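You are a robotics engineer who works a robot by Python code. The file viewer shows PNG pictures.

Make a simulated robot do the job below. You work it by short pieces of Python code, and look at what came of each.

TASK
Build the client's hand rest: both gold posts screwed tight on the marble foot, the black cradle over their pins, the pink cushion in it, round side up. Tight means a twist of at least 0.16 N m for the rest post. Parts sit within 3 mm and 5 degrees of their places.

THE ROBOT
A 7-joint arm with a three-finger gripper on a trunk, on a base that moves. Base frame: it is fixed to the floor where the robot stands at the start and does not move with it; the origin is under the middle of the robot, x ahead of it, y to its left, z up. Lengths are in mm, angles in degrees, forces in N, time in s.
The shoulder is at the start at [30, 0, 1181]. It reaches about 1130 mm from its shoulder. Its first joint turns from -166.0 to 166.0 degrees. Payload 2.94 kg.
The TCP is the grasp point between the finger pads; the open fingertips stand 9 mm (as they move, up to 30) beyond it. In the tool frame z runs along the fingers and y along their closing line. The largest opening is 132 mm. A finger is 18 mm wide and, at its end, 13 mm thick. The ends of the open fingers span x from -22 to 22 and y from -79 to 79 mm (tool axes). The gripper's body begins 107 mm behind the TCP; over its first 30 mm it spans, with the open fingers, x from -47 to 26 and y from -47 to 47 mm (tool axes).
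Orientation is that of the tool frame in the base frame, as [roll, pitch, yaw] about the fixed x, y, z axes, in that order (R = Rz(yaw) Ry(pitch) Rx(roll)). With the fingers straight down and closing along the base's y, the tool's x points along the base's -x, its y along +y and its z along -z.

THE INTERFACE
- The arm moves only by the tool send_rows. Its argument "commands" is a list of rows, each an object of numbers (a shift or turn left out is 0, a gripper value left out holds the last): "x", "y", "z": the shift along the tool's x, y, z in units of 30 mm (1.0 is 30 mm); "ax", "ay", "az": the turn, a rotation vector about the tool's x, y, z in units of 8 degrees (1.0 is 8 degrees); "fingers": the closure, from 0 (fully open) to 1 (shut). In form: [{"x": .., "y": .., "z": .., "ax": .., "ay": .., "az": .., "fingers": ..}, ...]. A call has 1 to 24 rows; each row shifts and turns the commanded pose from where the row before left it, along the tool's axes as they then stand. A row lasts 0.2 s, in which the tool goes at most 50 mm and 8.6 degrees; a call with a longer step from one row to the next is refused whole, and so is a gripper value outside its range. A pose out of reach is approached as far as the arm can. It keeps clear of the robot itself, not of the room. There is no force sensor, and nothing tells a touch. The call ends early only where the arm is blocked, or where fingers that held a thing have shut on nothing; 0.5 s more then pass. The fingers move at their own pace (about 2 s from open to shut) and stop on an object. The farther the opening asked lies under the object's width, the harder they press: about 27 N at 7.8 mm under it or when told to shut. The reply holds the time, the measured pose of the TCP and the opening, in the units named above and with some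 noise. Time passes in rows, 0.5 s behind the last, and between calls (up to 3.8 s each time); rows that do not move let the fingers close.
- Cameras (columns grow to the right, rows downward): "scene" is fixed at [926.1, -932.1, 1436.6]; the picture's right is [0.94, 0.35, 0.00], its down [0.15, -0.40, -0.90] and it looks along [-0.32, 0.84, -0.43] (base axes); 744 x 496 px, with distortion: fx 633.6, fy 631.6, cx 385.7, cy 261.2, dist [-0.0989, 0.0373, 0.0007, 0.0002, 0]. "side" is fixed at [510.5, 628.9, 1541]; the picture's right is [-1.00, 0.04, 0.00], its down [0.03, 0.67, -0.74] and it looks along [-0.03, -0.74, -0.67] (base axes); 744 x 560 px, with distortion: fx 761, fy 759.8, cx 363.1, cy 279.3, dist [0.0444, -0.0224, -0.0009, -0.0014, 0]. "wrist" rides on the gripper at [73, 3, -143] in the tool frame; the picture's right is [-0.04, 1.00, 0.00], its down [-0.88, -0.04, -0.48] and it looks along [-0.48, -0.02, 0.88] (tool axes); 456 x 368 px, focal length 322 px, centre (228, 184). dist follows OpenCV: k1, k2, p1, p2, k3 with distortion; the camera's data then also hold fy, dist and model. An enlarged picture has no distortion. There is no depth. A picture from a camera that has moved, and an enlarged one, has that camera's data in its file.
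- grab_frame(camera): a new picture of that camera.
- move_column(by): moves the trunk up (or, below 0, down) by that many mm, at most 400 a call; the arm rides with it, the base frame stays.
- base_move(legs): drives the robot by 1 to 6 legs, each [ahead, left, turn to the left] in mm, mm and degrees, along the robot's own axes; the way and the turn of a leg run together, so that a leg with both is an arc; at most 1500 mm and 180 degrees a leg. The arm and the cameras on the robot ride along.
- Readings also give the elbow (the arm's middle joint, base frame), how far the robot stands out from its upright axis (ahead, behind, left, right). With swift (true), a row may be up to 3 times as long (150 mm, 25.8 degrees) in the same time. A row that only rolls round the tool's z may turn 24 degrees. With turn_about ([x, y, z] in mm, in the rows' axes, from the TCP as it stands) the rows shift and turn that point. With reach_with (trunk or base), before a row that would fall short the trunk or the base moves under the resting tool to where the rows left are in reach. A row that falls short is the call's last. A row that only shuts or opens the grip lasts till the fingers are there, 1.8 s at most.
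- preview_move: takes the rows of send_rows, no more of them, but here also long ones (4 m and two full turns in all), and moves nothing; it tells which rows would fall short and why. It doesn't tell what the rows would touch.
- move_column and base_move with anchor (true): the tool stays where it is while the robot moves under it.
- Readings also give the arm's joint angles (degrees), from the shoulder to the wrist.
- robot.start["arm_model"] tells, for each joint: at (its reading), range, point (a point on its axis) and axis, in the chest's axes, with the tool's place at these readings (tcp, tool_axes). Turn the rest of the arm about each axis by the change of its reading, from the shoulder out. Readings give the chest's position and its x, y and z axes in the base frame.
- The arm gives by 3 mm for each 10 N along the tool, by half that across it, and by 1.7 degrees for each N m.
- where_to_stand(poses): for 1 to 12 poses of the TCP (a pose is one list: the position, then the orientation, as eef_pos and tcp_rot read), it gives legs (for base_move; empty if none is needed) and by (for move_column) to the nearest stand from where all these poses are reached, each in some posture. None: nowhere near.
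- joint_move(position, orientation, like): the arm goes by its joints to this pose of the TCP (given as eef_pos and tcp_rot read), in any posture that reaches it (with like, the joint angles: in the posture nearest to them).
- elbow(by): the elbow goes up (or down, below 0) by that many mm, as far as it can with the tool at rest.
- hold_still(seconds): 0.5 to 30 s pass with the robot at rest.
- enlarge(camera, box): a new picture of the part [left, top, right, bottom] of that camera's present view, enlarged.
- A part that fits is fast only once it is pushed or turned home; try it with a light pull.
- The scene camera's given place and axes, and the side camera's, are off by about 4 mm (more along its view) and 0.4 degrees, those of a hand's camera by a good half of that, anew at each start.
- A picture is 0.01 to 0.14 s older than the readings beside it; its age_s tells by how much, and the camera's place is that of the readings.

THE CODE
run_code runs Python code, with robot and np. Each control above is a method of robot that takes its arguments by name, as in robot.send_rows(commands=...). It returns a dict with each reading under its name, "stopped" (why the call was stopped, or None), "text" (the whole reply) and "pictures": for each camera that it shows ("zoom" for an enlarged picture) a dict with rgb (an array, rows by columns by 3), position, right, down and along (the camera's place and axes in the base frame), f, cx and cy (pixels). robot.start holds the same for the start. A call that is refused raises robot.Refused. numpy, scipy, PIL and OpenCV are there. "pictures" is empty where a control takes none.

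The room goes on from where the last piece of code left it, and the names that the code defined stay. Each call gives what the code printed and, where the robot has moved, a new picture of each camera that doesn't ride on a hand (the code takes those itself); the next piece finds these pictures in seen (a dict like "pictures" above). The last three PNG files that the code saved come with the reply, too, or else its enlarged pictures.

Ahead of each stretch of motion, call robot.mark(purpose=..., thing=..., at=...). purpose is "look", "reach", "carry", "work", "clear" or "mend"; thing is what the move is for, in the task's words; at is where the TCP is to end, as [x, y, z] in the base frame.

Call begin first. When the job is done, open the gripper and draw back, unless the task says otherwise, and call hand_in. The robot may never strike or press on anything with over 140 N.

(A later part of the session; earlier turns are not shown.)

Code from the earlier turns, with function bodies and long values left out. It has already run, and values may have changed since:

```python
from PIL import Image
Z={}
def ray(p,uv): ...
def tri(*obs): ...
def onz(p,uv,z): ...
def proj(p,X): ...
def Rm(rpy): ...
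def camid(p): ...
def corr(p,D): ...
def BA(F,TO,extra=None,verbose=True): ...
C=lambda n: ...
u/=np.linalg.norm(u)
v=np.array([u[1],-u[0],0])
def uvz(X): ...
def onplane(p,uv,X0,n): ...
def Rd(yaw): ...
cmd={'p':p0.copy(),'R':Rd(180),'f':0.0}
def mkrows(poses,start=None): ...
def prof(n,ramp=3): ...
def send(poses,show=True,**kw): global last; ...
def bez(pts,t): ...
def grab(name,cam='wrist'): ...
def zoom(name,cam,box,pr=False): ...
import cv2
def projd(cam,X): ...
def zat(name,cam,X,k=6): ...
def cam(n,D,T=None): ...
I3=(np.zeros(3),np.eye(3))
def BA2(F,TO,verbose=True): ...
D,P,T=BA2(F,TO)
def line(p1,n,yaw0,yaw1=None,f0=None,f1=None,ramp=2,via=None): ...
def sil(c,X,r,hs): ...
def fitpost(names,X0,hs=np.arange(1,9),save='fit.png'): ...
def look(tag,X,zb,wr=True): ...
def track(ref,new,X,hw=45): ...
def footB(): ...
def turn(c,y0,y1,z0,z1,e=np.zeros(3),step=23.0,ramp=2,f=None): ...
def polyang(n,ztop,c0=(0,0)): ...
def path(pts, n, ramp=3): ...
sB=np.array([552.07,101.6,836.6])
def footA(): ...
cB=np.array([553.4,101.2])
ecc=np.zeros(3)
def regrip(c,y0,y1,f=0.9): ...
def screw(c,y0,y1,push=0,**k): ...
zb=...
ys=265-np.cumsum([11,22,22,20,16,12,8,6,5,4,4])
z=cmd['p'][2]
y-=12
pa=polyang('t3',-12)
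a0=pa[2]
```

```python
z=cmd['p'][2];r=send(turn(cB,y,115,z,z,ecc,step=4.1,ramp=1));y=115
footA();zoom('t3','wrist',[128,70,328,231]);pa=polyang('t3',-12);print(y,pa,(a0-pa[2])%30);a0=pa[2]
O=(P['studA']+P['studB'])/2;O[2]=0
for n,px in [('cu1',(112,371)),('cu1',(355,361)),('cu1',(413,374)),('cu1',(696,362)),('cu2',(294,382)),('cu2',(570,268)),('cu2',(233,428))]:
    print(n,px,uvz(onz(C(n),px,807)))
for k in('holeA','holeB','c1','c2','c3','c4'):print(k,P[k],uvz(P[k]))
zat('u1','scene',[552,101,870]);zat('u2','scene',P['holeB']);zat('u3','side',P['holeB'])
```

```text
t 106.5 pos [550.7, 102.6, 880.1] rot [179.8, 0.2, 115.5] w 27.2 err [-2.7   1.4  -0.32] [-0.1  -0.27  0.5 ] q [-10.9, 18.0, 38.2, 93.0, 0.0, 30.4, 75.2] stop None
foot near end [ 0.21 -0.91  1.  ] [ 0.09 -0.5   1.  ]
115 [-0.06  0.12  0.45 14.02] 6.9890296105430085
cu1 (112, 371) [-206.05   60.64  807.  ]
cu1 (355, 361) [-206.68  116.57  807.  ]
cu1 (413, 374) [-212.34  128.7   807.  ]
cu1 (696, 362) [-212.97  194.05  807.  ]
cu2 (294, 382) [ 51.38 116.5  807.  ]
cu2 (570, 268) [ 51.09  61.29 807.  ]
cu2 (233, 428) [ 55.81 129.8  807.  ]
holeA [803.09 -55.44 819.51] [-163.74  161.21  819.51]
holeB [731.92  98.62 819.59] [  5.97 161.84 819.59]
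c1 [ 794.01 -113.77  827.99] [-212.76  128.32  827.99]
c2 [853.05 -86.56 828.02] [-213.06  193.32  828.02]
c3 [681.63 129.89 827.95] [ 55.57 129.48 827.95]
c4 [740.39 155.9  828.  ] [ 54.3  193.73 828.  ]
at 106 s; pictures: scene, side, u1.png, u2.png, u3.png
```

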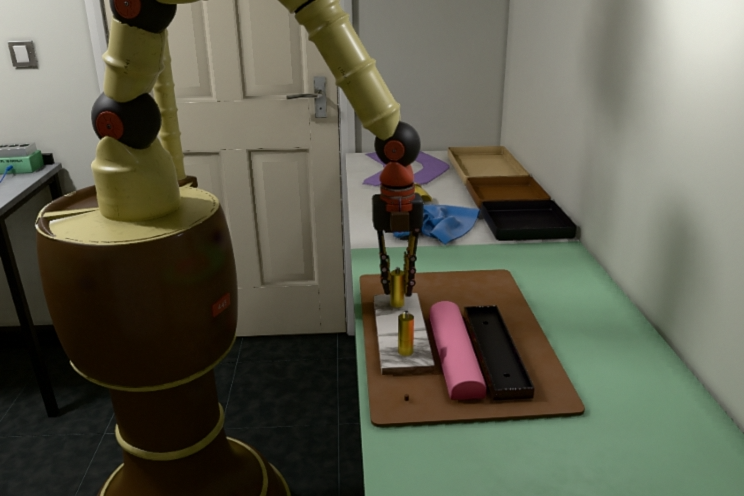

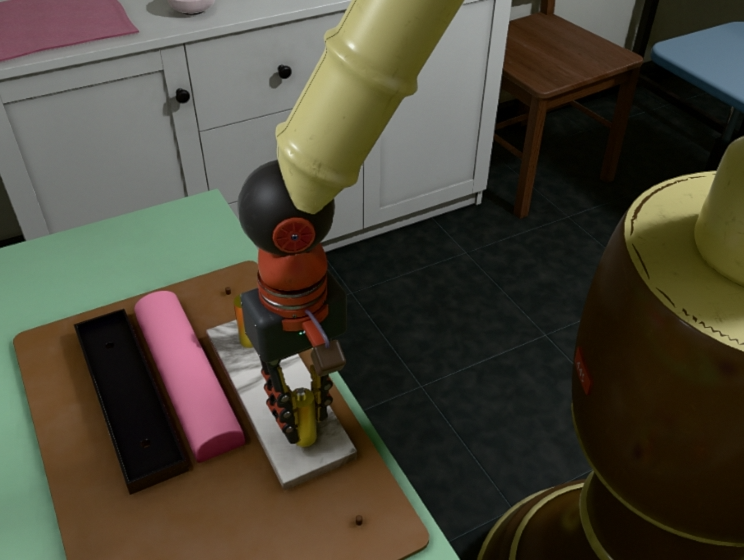

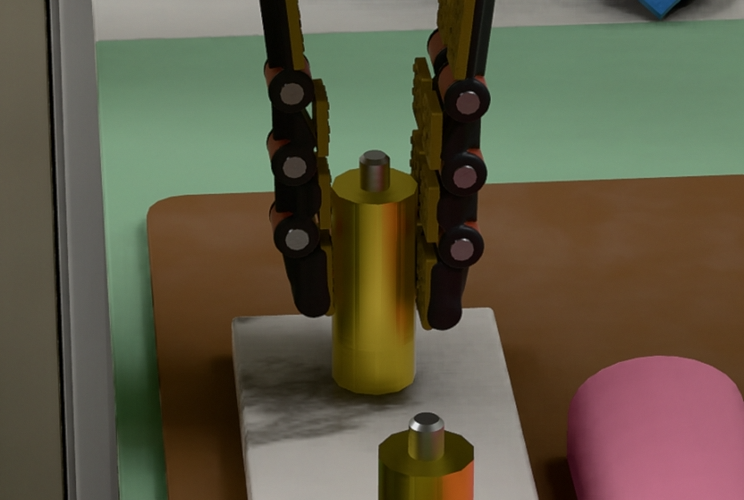

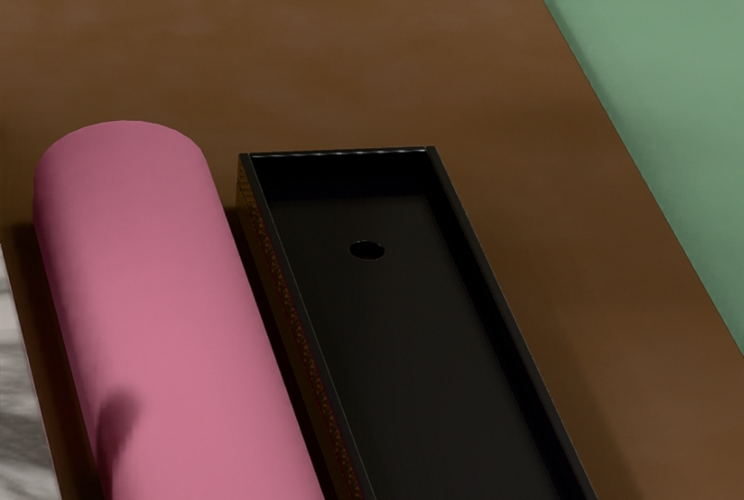

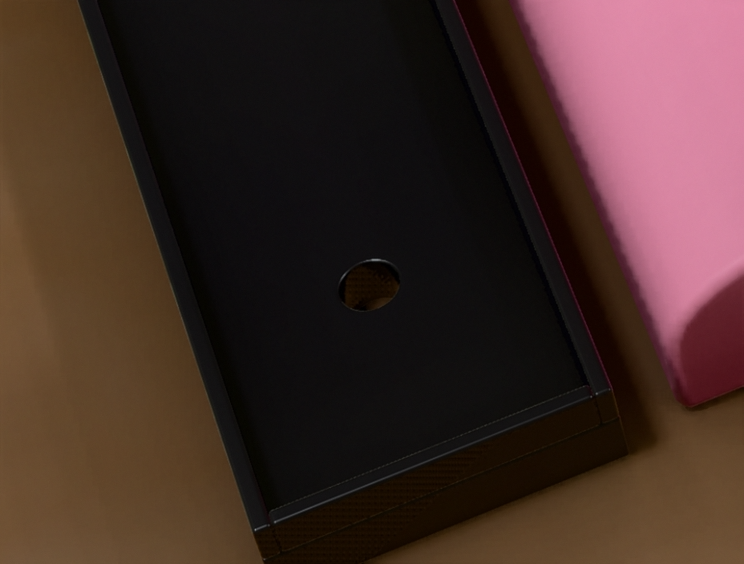

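```python
def W(u_,v_,z_):return O+u*u_+v*v_+[0,0,z_]
bias=np.array([0.9,-0.1,-0.7])
a=cmd['p'].copy();g=W(-78.9,162.0,864)+bias;fo=1-69/132;print(g)
robot.mark(purpose='clear',thing='second gold post',at=a.tolist())
send([(a,cmd['R'],0.68)])
robot.mark(purpose='reach',thing='black cradle',at=(W(-78.9,163,844.5)).tolist())
pp=path([a,a+[0,0,90],a+[0,0,120],g+[0,0,140],g+[0,0,70],g],15,4);print(np.array([uvz(q) for q,t in pp]))
send([(q,Rd(115-0.2*t),fo) for q,t in pp])
zat('v1','scene',W(-79,150,835));zat('v2','side',W(-79,160,835));grab('v3')
```

```text
[768.84  21.68 863.3 ]
t 107.2 pos [553.0, 101.0, 881.4] rot [179.9, 0.1, 115.1] w 42.2 err [-0.4  -0.2   0.98] [-0.05 -0.13  0.1 ] q [-10.8, 18.0, 38.2, 92.9, 0.0, 30.5, 75.8] stop None
[[ 83.76   1.15 888.03]
 [ 83.53   1.39 903.23]
 [ 81.51   3.39 925.83]
 [ 71.88  12.93 952.68]
 [ 54.09  30.55 969.51]
 [ 33.24  51.21 977.18]
 [ 11.69  72.56 978.87]
 [ -9.8   93.85 975.9 ]
 [-30.7  114.56 968.35]
 [-50.19 133.86 955.34]
 [-66.36 149.88 935.39]
 [-76.21 159.64 908.54]
 [-78.95 162.36 886.1 ]
 [-79.35 162.76 870.9 ]
 [-79.37 162.77 863.3 ]]
t 110.6 pos [766.0, 22.3, 863.5] rot [180.0, 0.1, 115.1] w 69.4 err [-2.84  0.62  0.2 ] [-0.09 -0.04  0.3 ] q [-1.6, 46.7, 23.8, 59.6, -0.1, 49.5, 66.6] stop None
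at 111 s; pictures: scene, side, v1.png, v2.png, v3.png
```

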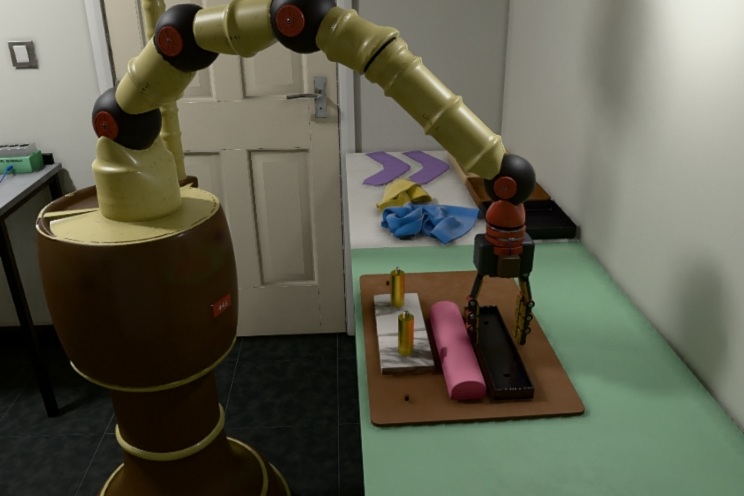

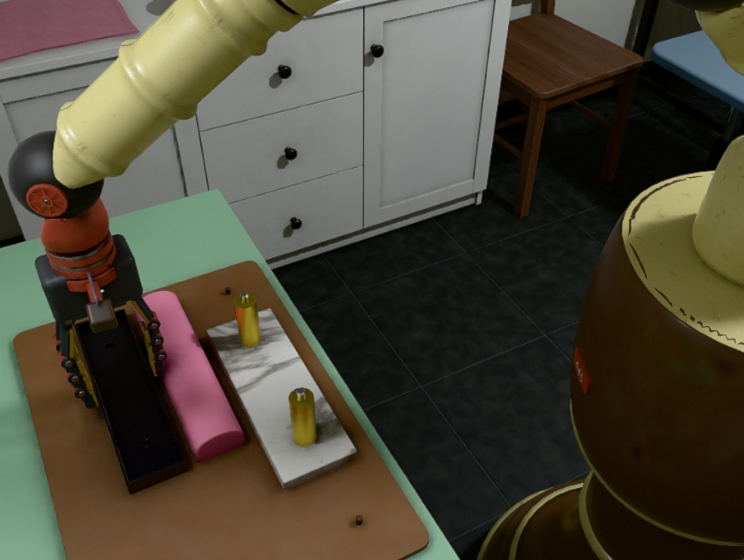

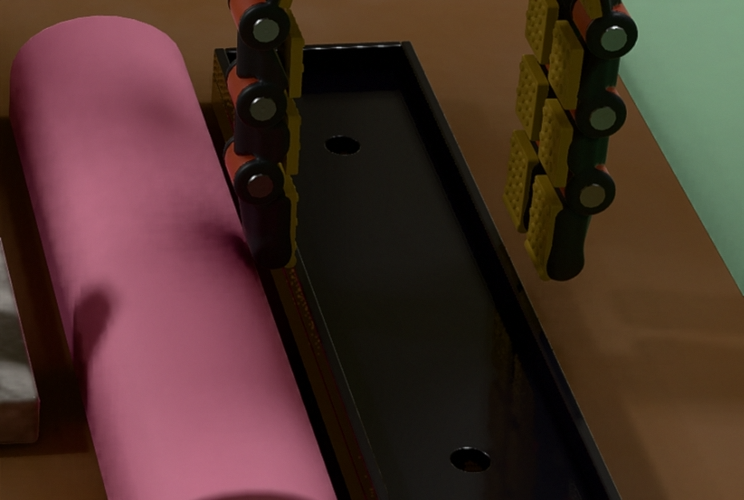

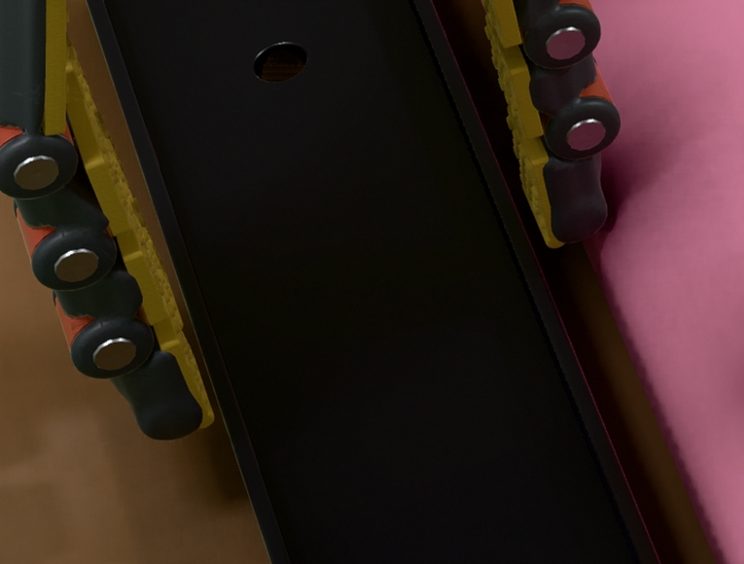

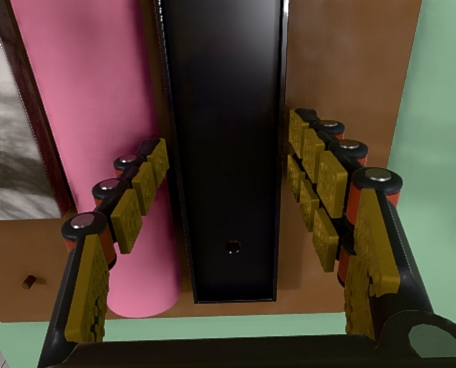

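```python
print('thumb',uvz(onplane(C('v2'),(548,246),W(-70,0,0),u)),uvz(onplane(C('v1'),(297,266),W(-88,0,0),u)))
print('finger',uvz(onplane(C('v2'),(214,424),W(-57,0,0),u)),uvz(onplane(C('v1'),(540,279),W(-101,0,0),u)))
zoom('v4','wrist',[148,90,308,219]);zoom('v5','wrist',[178,225,290,315])
def bright(n,g=.5,k=1):
    im=(255*(Z[n]['rgb']/255.)**g).astype(np.uint8)
    Image.fromarray(cv2.resize(im,None,fx=k,fy=k,interpolation=cv2.INTER_CUBIC)).save(n+'.png')
bright('v4',.6,2);bright('v5',.6,2)
```

```text
thumb [-70.   126.66 837.04] [-88.   126.74 835.67]
finger [-57.   196.74 835.58] [-101.    196.03  836.1 ]
at 111 s; pictures: v4.png, v5.png
```

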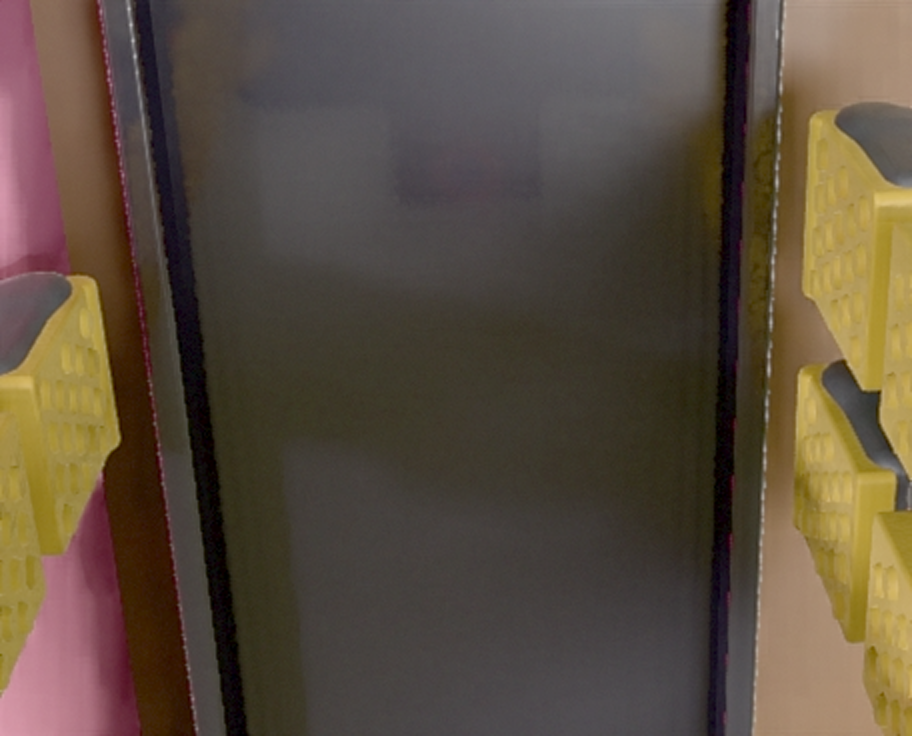

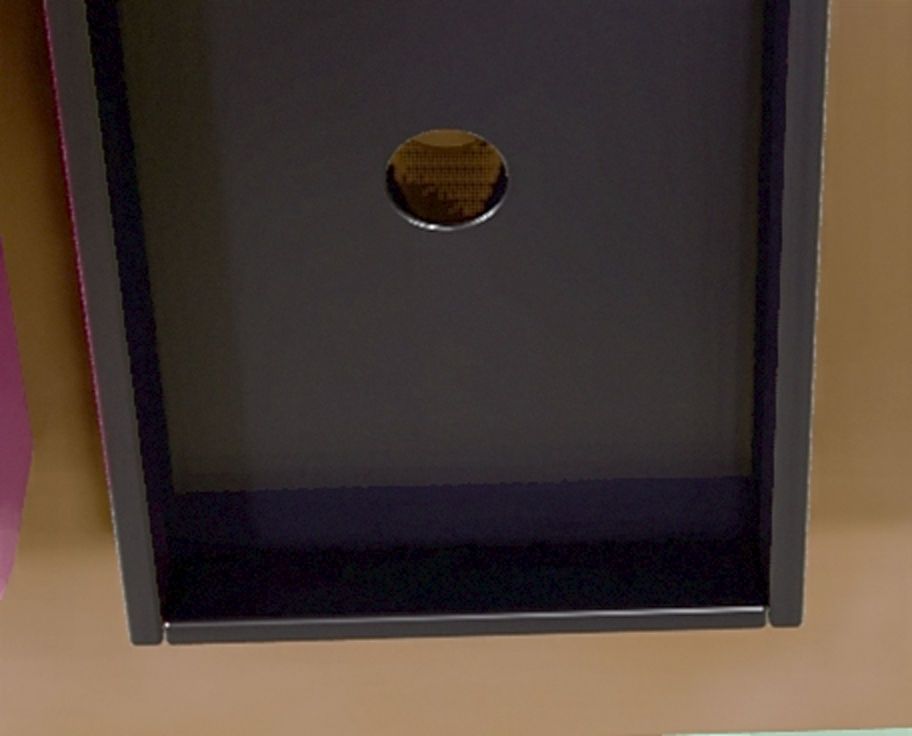

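```python
cw=cam('v4',D,I3);zr=864.3-828
for px in[(128,215),(155,420),(195,730),(779,150),(768,420),(756,730)]:print('edge',onz(cw,np.array(px)/2,zr))
for px in[(97,280),(121,440),(809,118),(804,293),(798,372),(793,520)]:print('tip',onz(cw,np.array(px)/2,28.3))
cw=cam('v5',D,I3)
print(onz(cw,(447/2,179/2),zr+8.6),onz(cw,(129/2,645/2),zr),onz(cw,(804/2,627/2),zr))
```

```text
edge [ 12.52 -32.46  36.3 ]
edge [-10.4  -32.57  36.3 ]
edge [-50.72 -32.88  36.3 ]
edge [16.19 33.28 36.3 ]
edge [-13.51  33.25  36.3 ]
edge [-53.88  33.27  36.3 ]
tip [  8.67 -34.8   28.3 ]
tip [ -8.84 -34.77  28.3 ]
tip [21.63 34.64 28.3 ]
tip [ 4.03 34.96 28.3 ]
tip [-4.48 34.74 28.3 ]
tip [-21.52  34.95  28.3 ]
[-84.18   0.08  44.9 ] [-133.62  -33.08   36.3 ] [-134.34   32.8    36.3 ]
at 111 s; pictures: none, as the robot has not moved
```

```python
a=cmd['p'].copy();R=cmd['R']
ps=[(a+v*dv+u*du+[0,0,-dz],R,None) for du,dv,dz in[(.3,.8,3),(.6,1.2,8),(.6,2.0,13),(.6,2.5,17),(.6,2.5,19)]]
robot.mark(purpose='reach',thing='black cradle',at=ps[-1][0].tolist())
ps.append((ps[-1][0],R,0.62))
send(ps)
zat('x1','scene',W(-79,150,835));zat('x2','side',W(-79,160,835));grab('x3')
```

```text
t 113.1 pos [769.5, 25.6, 846.4] rot [-179.9, 0.3, 114.9] w 50.4 err [-1.36  2.32  2.1 ] [-0.31 -0.04  0.1 ] q [-2.0, 48.5, 23.9, 58.5, -0.3, 48.8, 67.1] stop stopped in row 6: the held thing left the tool; the commanded pose is now the measured one
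at 113 s; pictures: scene, side, x1.png, x2.png, x3.png
```

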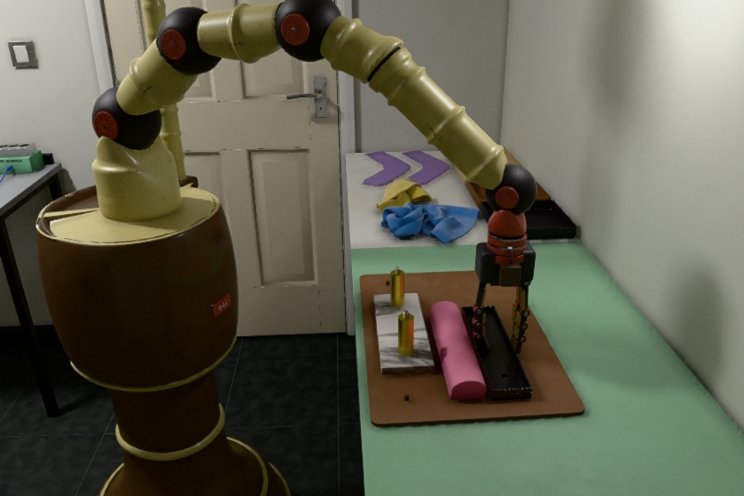

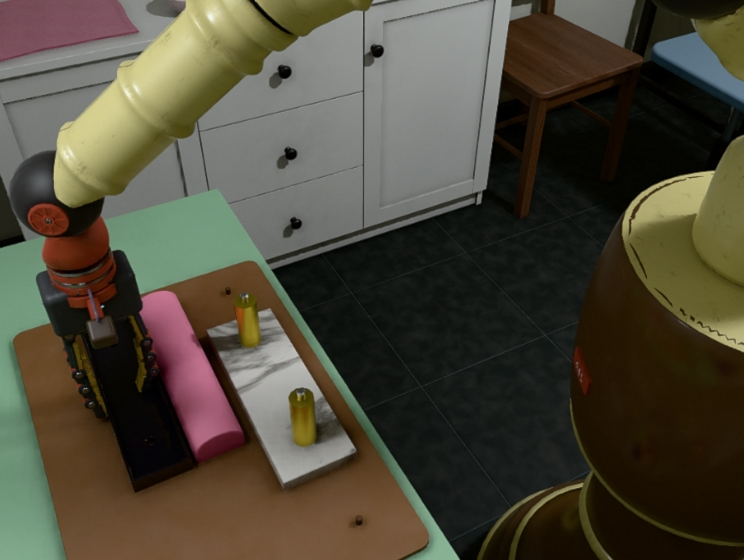

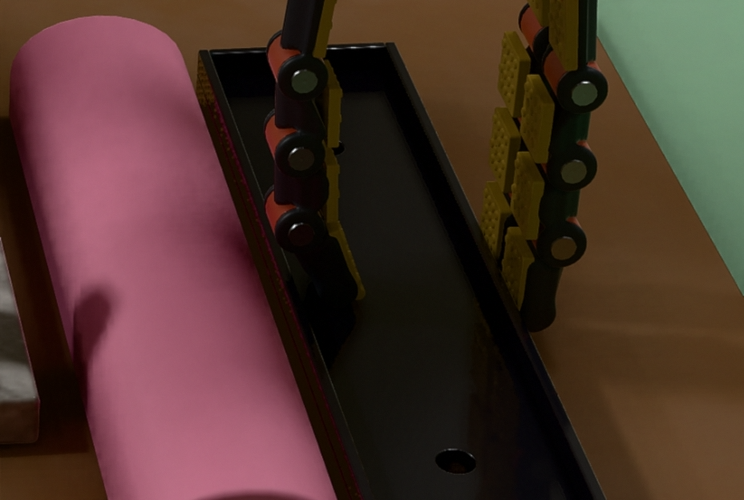

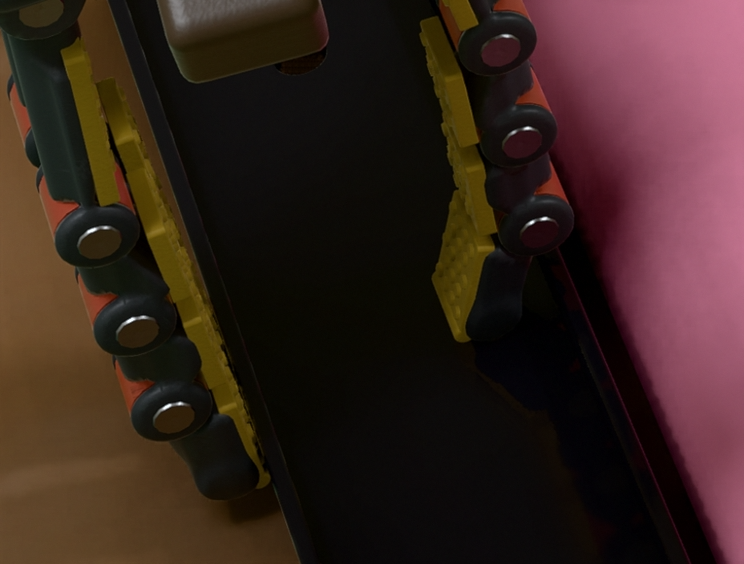

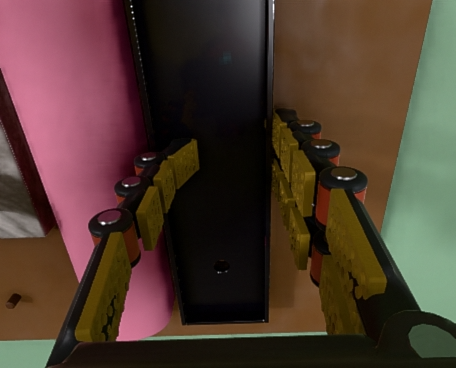

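```python
print(last['text'])
print('finger',uvz(onplane(C('x2'),(270,484),W(-56.5,0,0),u)),'thumb',uvz(tri((C('x2'),(436,277)),(C('x1'),(366,298)))[0]))
zoom('y1','scene',[435,355,540,410]);zoom('y2','side',[110,405,234,498]);zoom('y3','wrist',[168,245,280,335])
bright('y1',.6);bright('y2',.6);bright('y3',.6,2)
```

```text
t: 113.1
eef_pos: [769.5, 25.6, 846.4]
tcp_rot: [-179.9, 0.3, 114.9]
gripper_width: 50.4
joint angles: [-2.0, 48.5, 23.9, 58.5, -0.3, 48.8, 67.1]
elbow: [424.8, 14.3, 1360.8]
joints allow a turn about the tool's z of: [100.0, -240.0]
trunk travel left (down, up): [-247.0, 293.0]
robot x, y, heading: [1.4, 0.9, -0.1]
stands out: [822.0, 270.0, 285.0, 270.0]
chest position: [8.6, 1.0, 1182.5]
chest axes: [[1.0, -0.0001, -0.0067], [0.0001, 1.0, -0.0012], [0.0067, 0.0012, 1.0]]
stopped in row 6: the held thing left the tool; the commanded pose is now the measured one
finger [-56.5  190.84 813.91] thumb [-86.23 148.33 822.21]
at 113 s; pictures: y1.png, y2.png, y3.png
```

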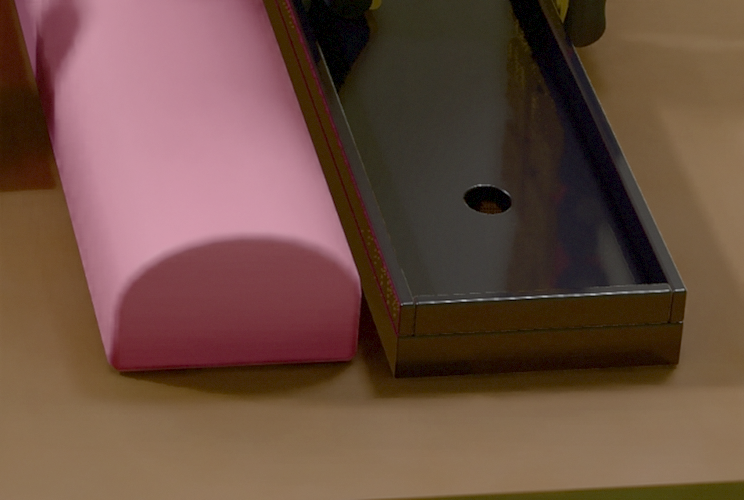

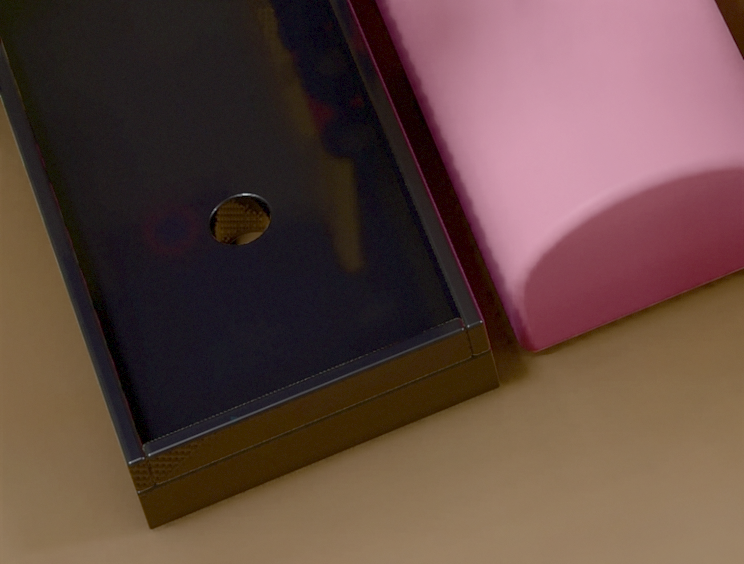

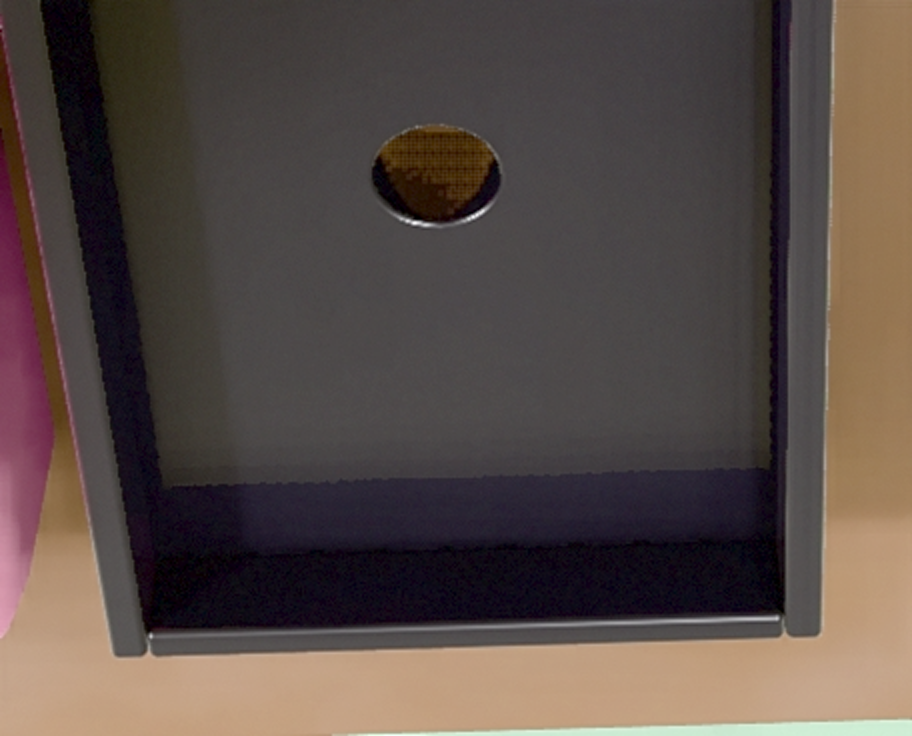

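```python
print(uvz(onz(C('y1'),(487,199),819.5)),uvz(onz(C('y2'),(240,220),819.5)))
cmd['p']=np.array(last['eef_pos']);cmd['R']=Rm(last['tcp_rot'])
a=cmd['p'].copy();R=Rd(114.8);print(uvz(a))
ps=[(a+v*dv+u*du+[0,0,dz],R,0.62) for du,dv,dz in[(-.5,4,5),(-1,15,6),(-1,28,6),(-1,39,6),(-1,46,6),(-1,52,6),(-1,57,6),(-1,60.5,6)]]
robot.mark(purpose='mend',thing='black cradle',at=ps[-1][0].tolist())
send(ps)
zat('z1','scene',W(-79,190,825));zat('z2','side',W(-79,190,825));grab('z3')
```

```text
[-164.68  156.5   819.5 ] [  6.5  157.24 819.5 ]
[-76.1  165.02 846.4 ]
t 115.0 pos [825.1, 49.4, 852.0] rot [-179.6, -0.3, 115.1] w 49.9 err [ 0.35 -0.87 -0.4 ] [0.1  0.49 0.3 ] q [-3.5, 59.2, 16.7, 46.2, 0.2, 57.8, 68.3] stop None
at 115 s; pictures: scene, side, z1.png, z2.png, z3.png
```

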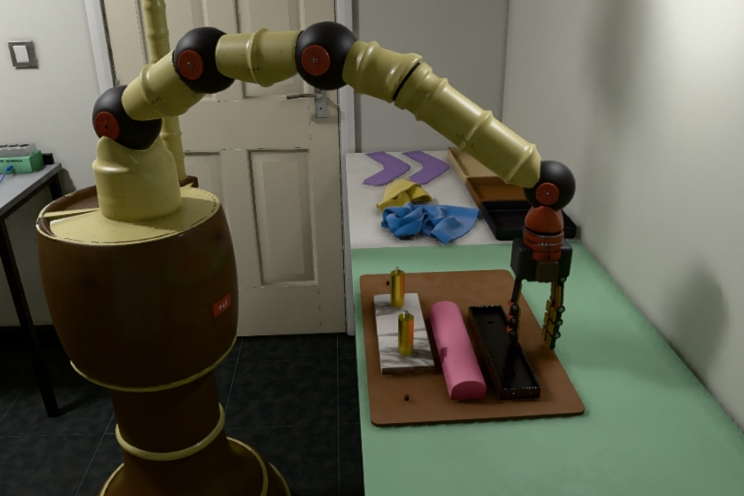

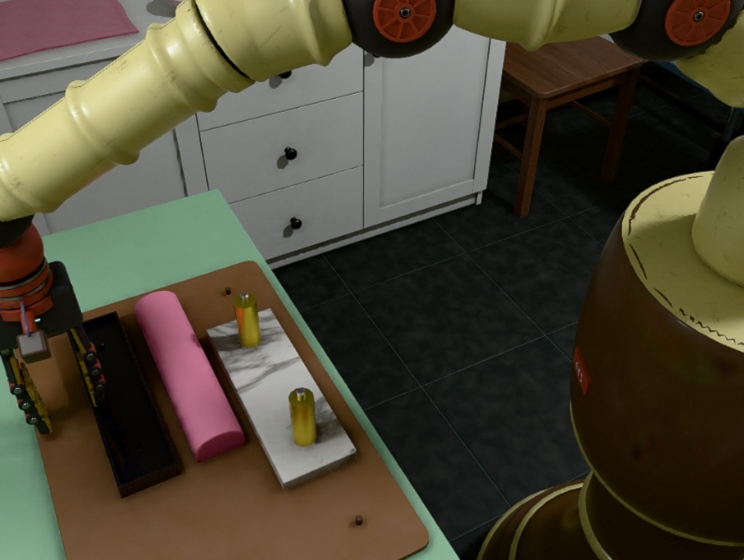

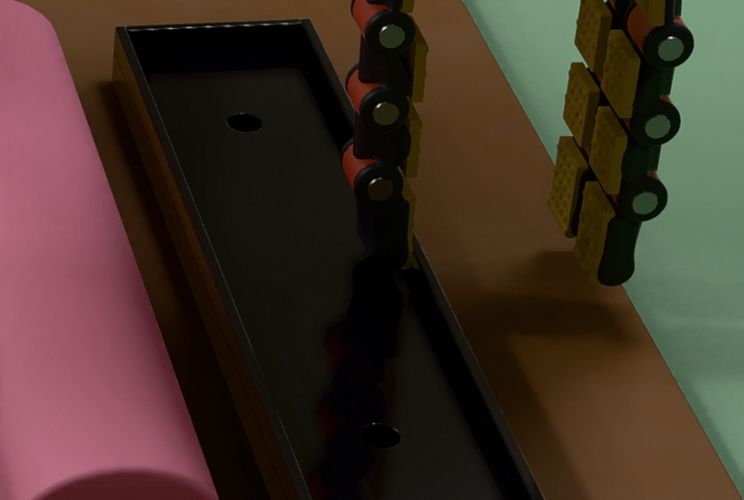

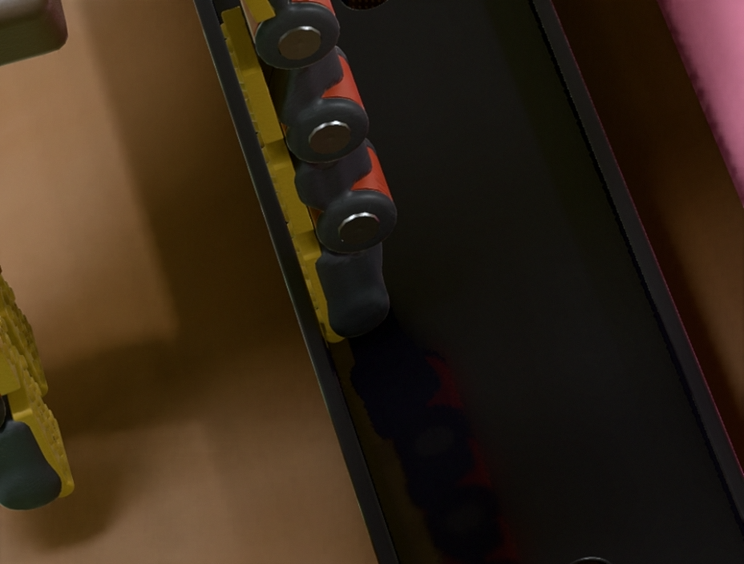

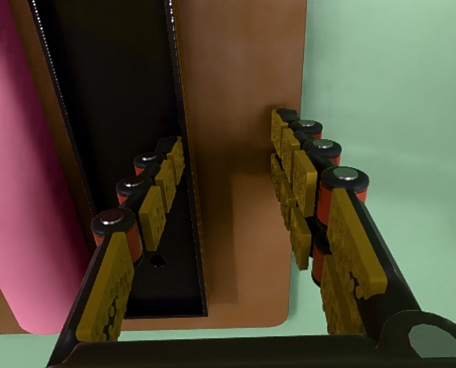

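```python
hA=uvz(onz(C('z1'),(380,435),819.5));hB=uvz(onz(C('z1'),(244.5,122),819.5));print(hA,hB)
print('thumb',uvz(onplane(C('z2'),(326,341),W(-69,0,0),u)),'finger',uvz(onplane(C('z2'),(75,491),W(-56,0,0),u)),uvz(onplane(C('z1'),(591,279),W(-100,0,0),u)))
print(uvz(tri((C('z2'),(75,491)),(C('z1'),(548,201)))[0]))
print('cmd',uvz(cmd['p']))
```

```text
[-164.11  171.15  819.5 ] [  5.71 170.83 819.5 ]
thumb [-69.   201.15 823.85] finger [-56.   251.61 822.67] [-100.    250.71  825.16]
[-54.89 251.45 823.9 ]
cmd [-77.1  225.52 852.4 ]
at 115 s; pictures: none, as the robot has not moved
```

```python
a=cmd['p'].copy();g=W(-78.8,170.7,840.7);R=Rd(114.9);fo=1-76/132
robot.mark(purpose='mend',thing='black cradle',at=g.tolist())
pts=[(224,859),(218,868),(205,872),(189,873),(177,871),(171.5,866),(170.7,859),(170.7,851),(170.7,844.5),(170.7,840.7)]
ps=[(W(-77.1-1.7*min(1,(i+1)/5),v_,z_),R,fo) for i,(v_,z_) in enumerate(pts)]
send(ps)
zat('aa1','scene',W(-79,165,825));zat('aa2','side',W(-79,168,825));grab('aa3')
```

```text
t 117.5 pos [776.1, 25.5, 841.4] rot [-179.7, -0.3, 115.1] w 75.8 err [ 0.31 -0.05  0.7 ] [0.15 0.4  0.2 ] q [-1.8, 50.3, 23.1, 56.8, 0.2, 49.6, 66.7] stop None
at 118 s; pictures: scene, side, aa1.png, aa2.png, aa3.png
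```

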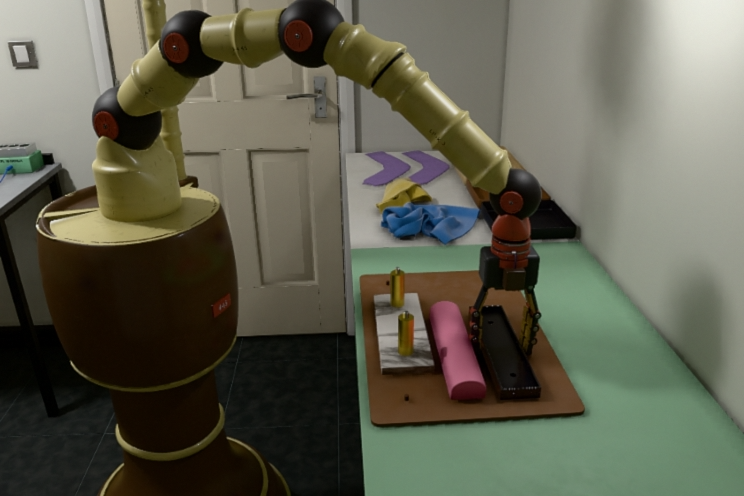

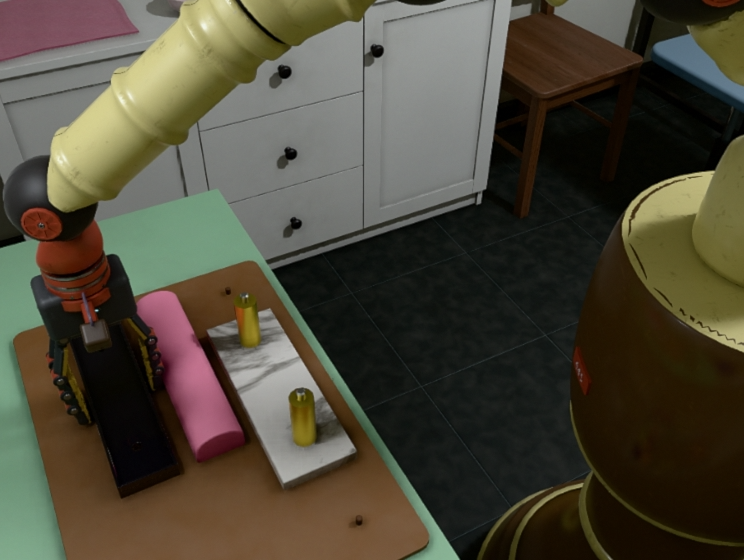

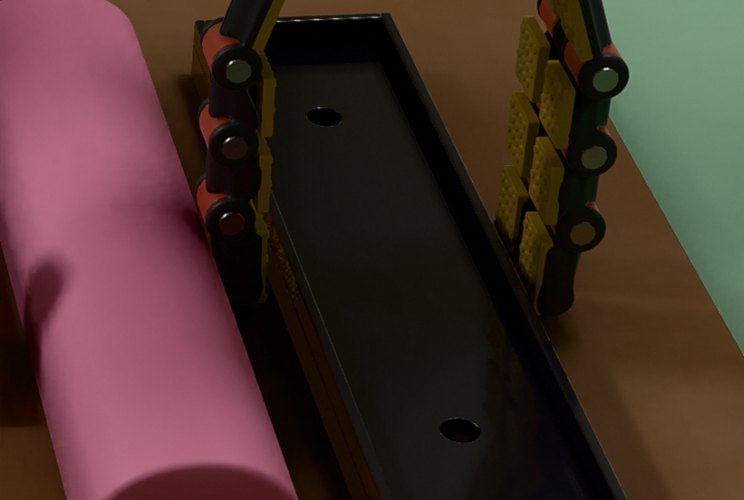

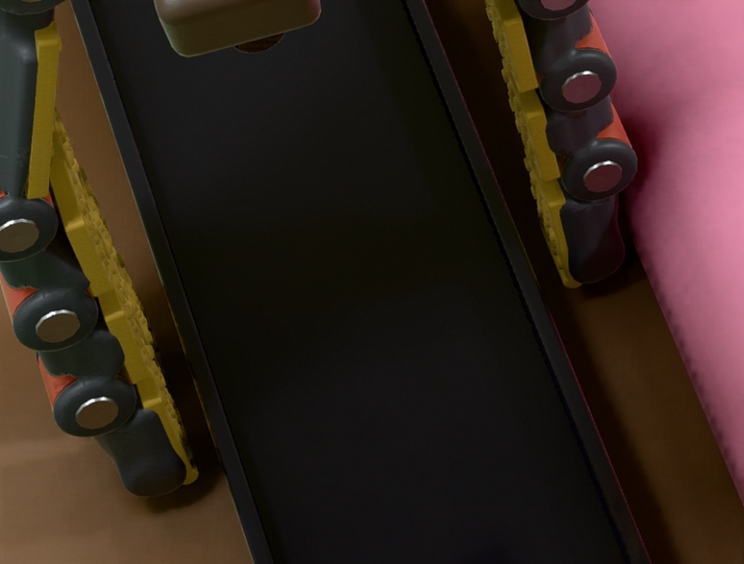

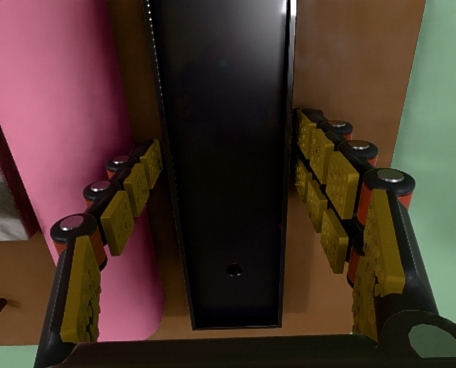

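```python
robot.mark(purpose='reach',thing='black cradle',at=cmd['p'].tolist())
send([(cmd['p'],cmd['R'],0.59)])
zat('ab1','scene',W(-79,165,825));zoom('ab3','wrist',[178,245,290,335])
zat('pA1','scene',[624,-53,895]);zat('pA2','side',[624,-53,895]);zat('pB1','scene',[552.4,101.5,895]);zat('pB2','side',[552.4,101.5,895])
def crops(items,name,hw=50,k=4,g=1):
    ims=[];org=[]
    for n,X in items:
        c=np.round(proj(C(n),X)).astype(int);im=np.pad(Z[n]['rgb'],((hw,hw),(hw,hw),(0,0)))[c[1]:c[1]+2*hw,c[0]:c[0]+2*hw]
        ims.append(cv2.resize((255*(im/255.)**g).astype(np.uint8),None,fx=k,fy=k,interpolation=cv2.INTER_CUBIC));org.append(c-hw)
    Image.fromarray(np.hstack(ims)).save(name+'.png')
    return lambda i,px:(C(items[i][0]),org[i]+(np.array(px)-[i*2*hw*k,0])/k)
bright('ab1',.7);bright('ab3',.6,2)
cf=crops([('pA1',[624,-53,903.5]),('pA2',[624,-53,903.5]),('pB1',[552.4,101.5,903.5]),('pB2',[552.4,101.5,903.5])],'pins',40,4)
```

```text
t 118.5 pos [775.8, 25.4, 841.5] rot [-179.6, -0.2, 115.1] w 65.6 err [ 0.01 -0.15  0.8 ] [0.01 0.45 0.2 ] q [-1.8, 50.3, 23.1, 56.8, 0.1, 49.7, 66.7] stop None
at 119 s; pictures: scene, side, ab1.png, ab3.png, pins.png
```

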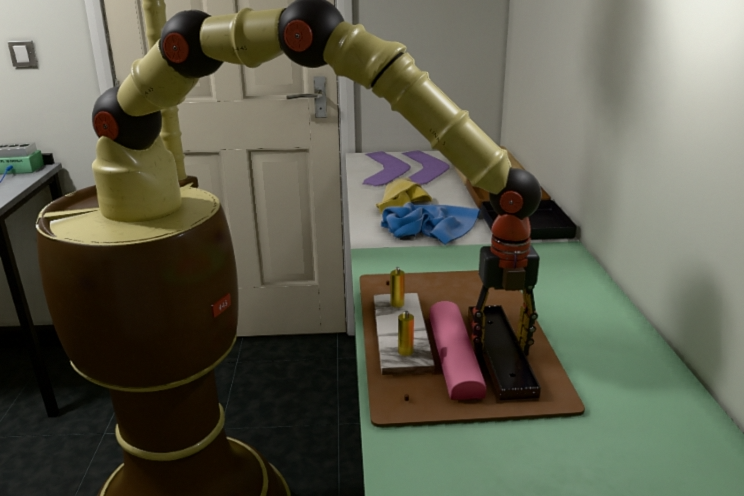

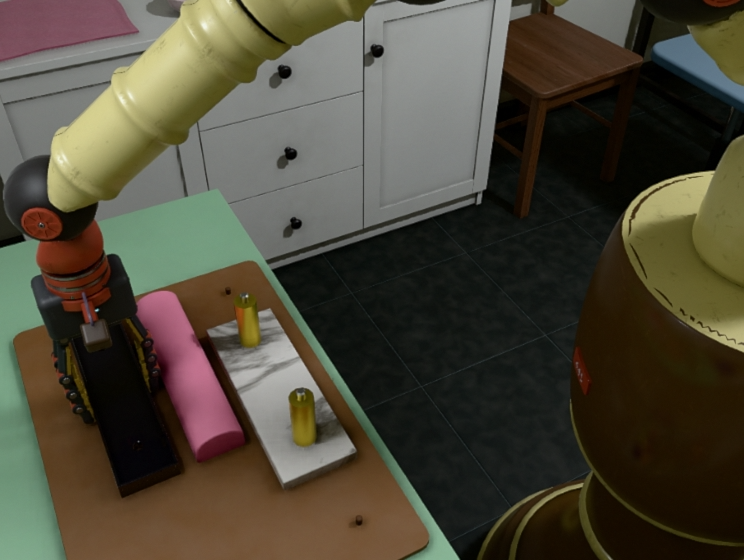

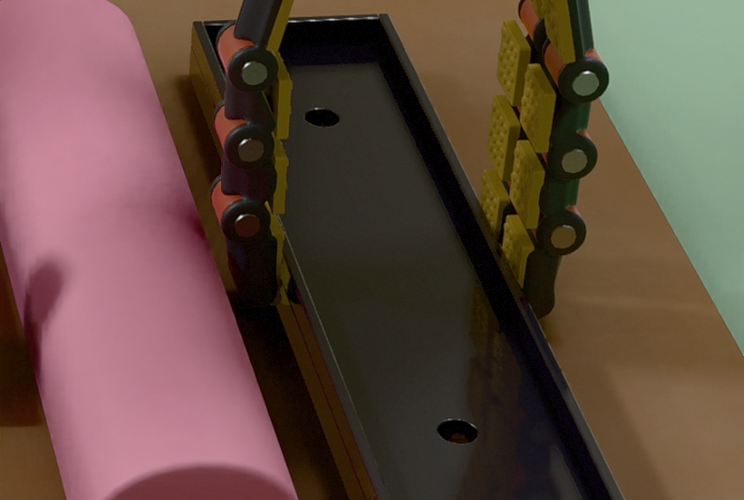

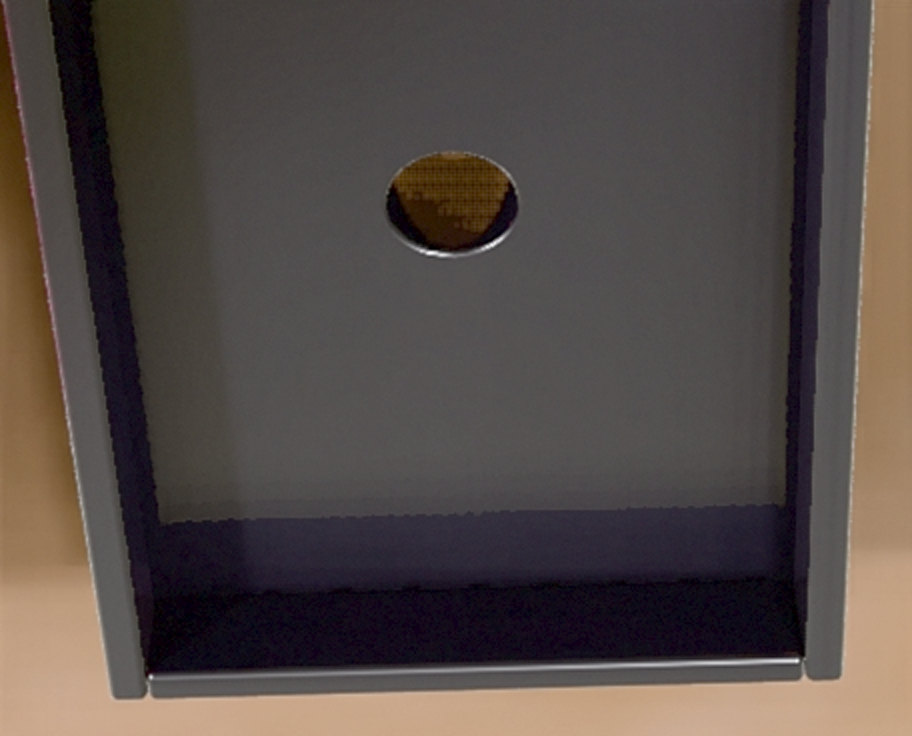

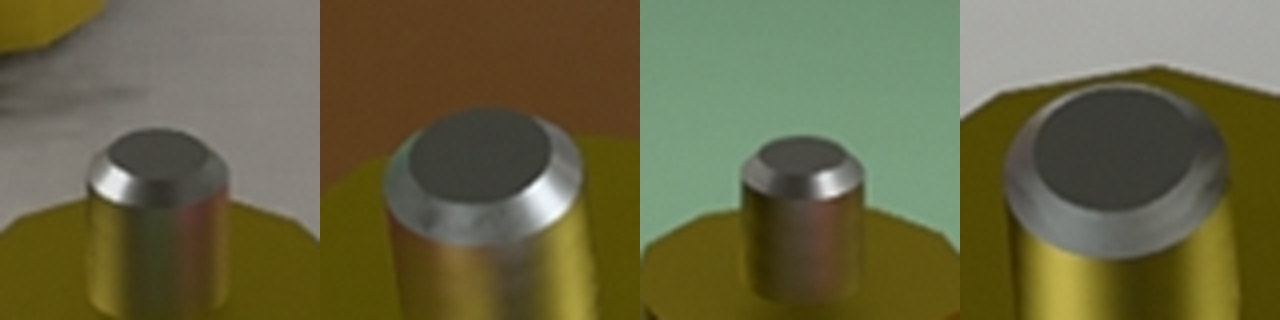

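```python
pA,e1=tri(cf(0,(158,154)),cf(1,(480,155)));pB,e2=tri(cf(2,(803,154)),cf(3,(1115,149)))
print(uvz(pA),e1,uvz(pB),e2)
hA=uvz(onz(C('ab1'),(457.5,431),819.5));hB=uvz(onz(C('ab1'),(321.5,117.5),819.5));print(hA,hB)
a=cmd['p'].copy();d=(uvz(pA)+uvz(pB))/2-(hA+hB)/2
g=a+u*d[0]+v*d[1]+[0,0,908.5-807];print(uvz(g))
robot.mark(purpose='carry',thing='black cradle',at=(g-[0,0,16]).tolist())
pp=path([a,a+[0,0,100],a+[0,0,150],g+[0,0,45],g],15,4);print(np.array([uvz(q) for q,t in pp]))
send([(q,Rd(114.9),None) for q,t in pp])
def cradlepics(tag,zf):
    zat(tag+'A1','scene',W(-100,0,zf));zat(tag+'A2','side',W(-100,0,zf));zat(tag+'B1','scene',W(100,0,zf));zat(tag+'B2','side',W(100,0,zf))
    zoom(tag+'w','wrist',[178,245,290,335])
cradlepics('ac',921);bright('acA1',.6);bright('acB2',.6);bright('acw',.6,2)
```

```text
[-85.74  -0.02 903.98] [0.01 0.01] [ 84.27   0.52 904.01] [0.01 0.01]
[-164.63  170.89  819.5 ] [  4.92 170.45 819.5 ]
[  0.32   0.28 942.2 ]
[[-78.8  170.7  846.77]
 [-78.77 170.63 858.92]
 [-78.52 170.1  877.14]
 [-77.34 167.56 901.26]
 [-74.29 160.99 924.39]
 [-68.51 148.53 944.28]
 [-60.29 130.82 958.58]
 [-50.76 110.31 967.34]
 [-40.72  88.67 971.82]
 [-30.5   66.67 972.92]
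 [-20.31  44.72 970.92]
 [-10.37  23.31 965.29]
 [ -3.53   8.58 957.17]
 [ -0.22   1.44 948.09]
 [  0.32   0.28 942.2 ]]
t 121.8 pos [587.3, 24.0, 942.3] rot [-179.6, -0.2, 115.1] w 65.6 err [-0.6  -1.21  0.1 ] [0.01 0.45 0.2 ] q [-2.3, 16.2, 34.1, 90.6, 0.1, 39.2, 67.2] stop None
at 122 s; pictures: scene, side, acA1.png, acB2.png, acw.png
```

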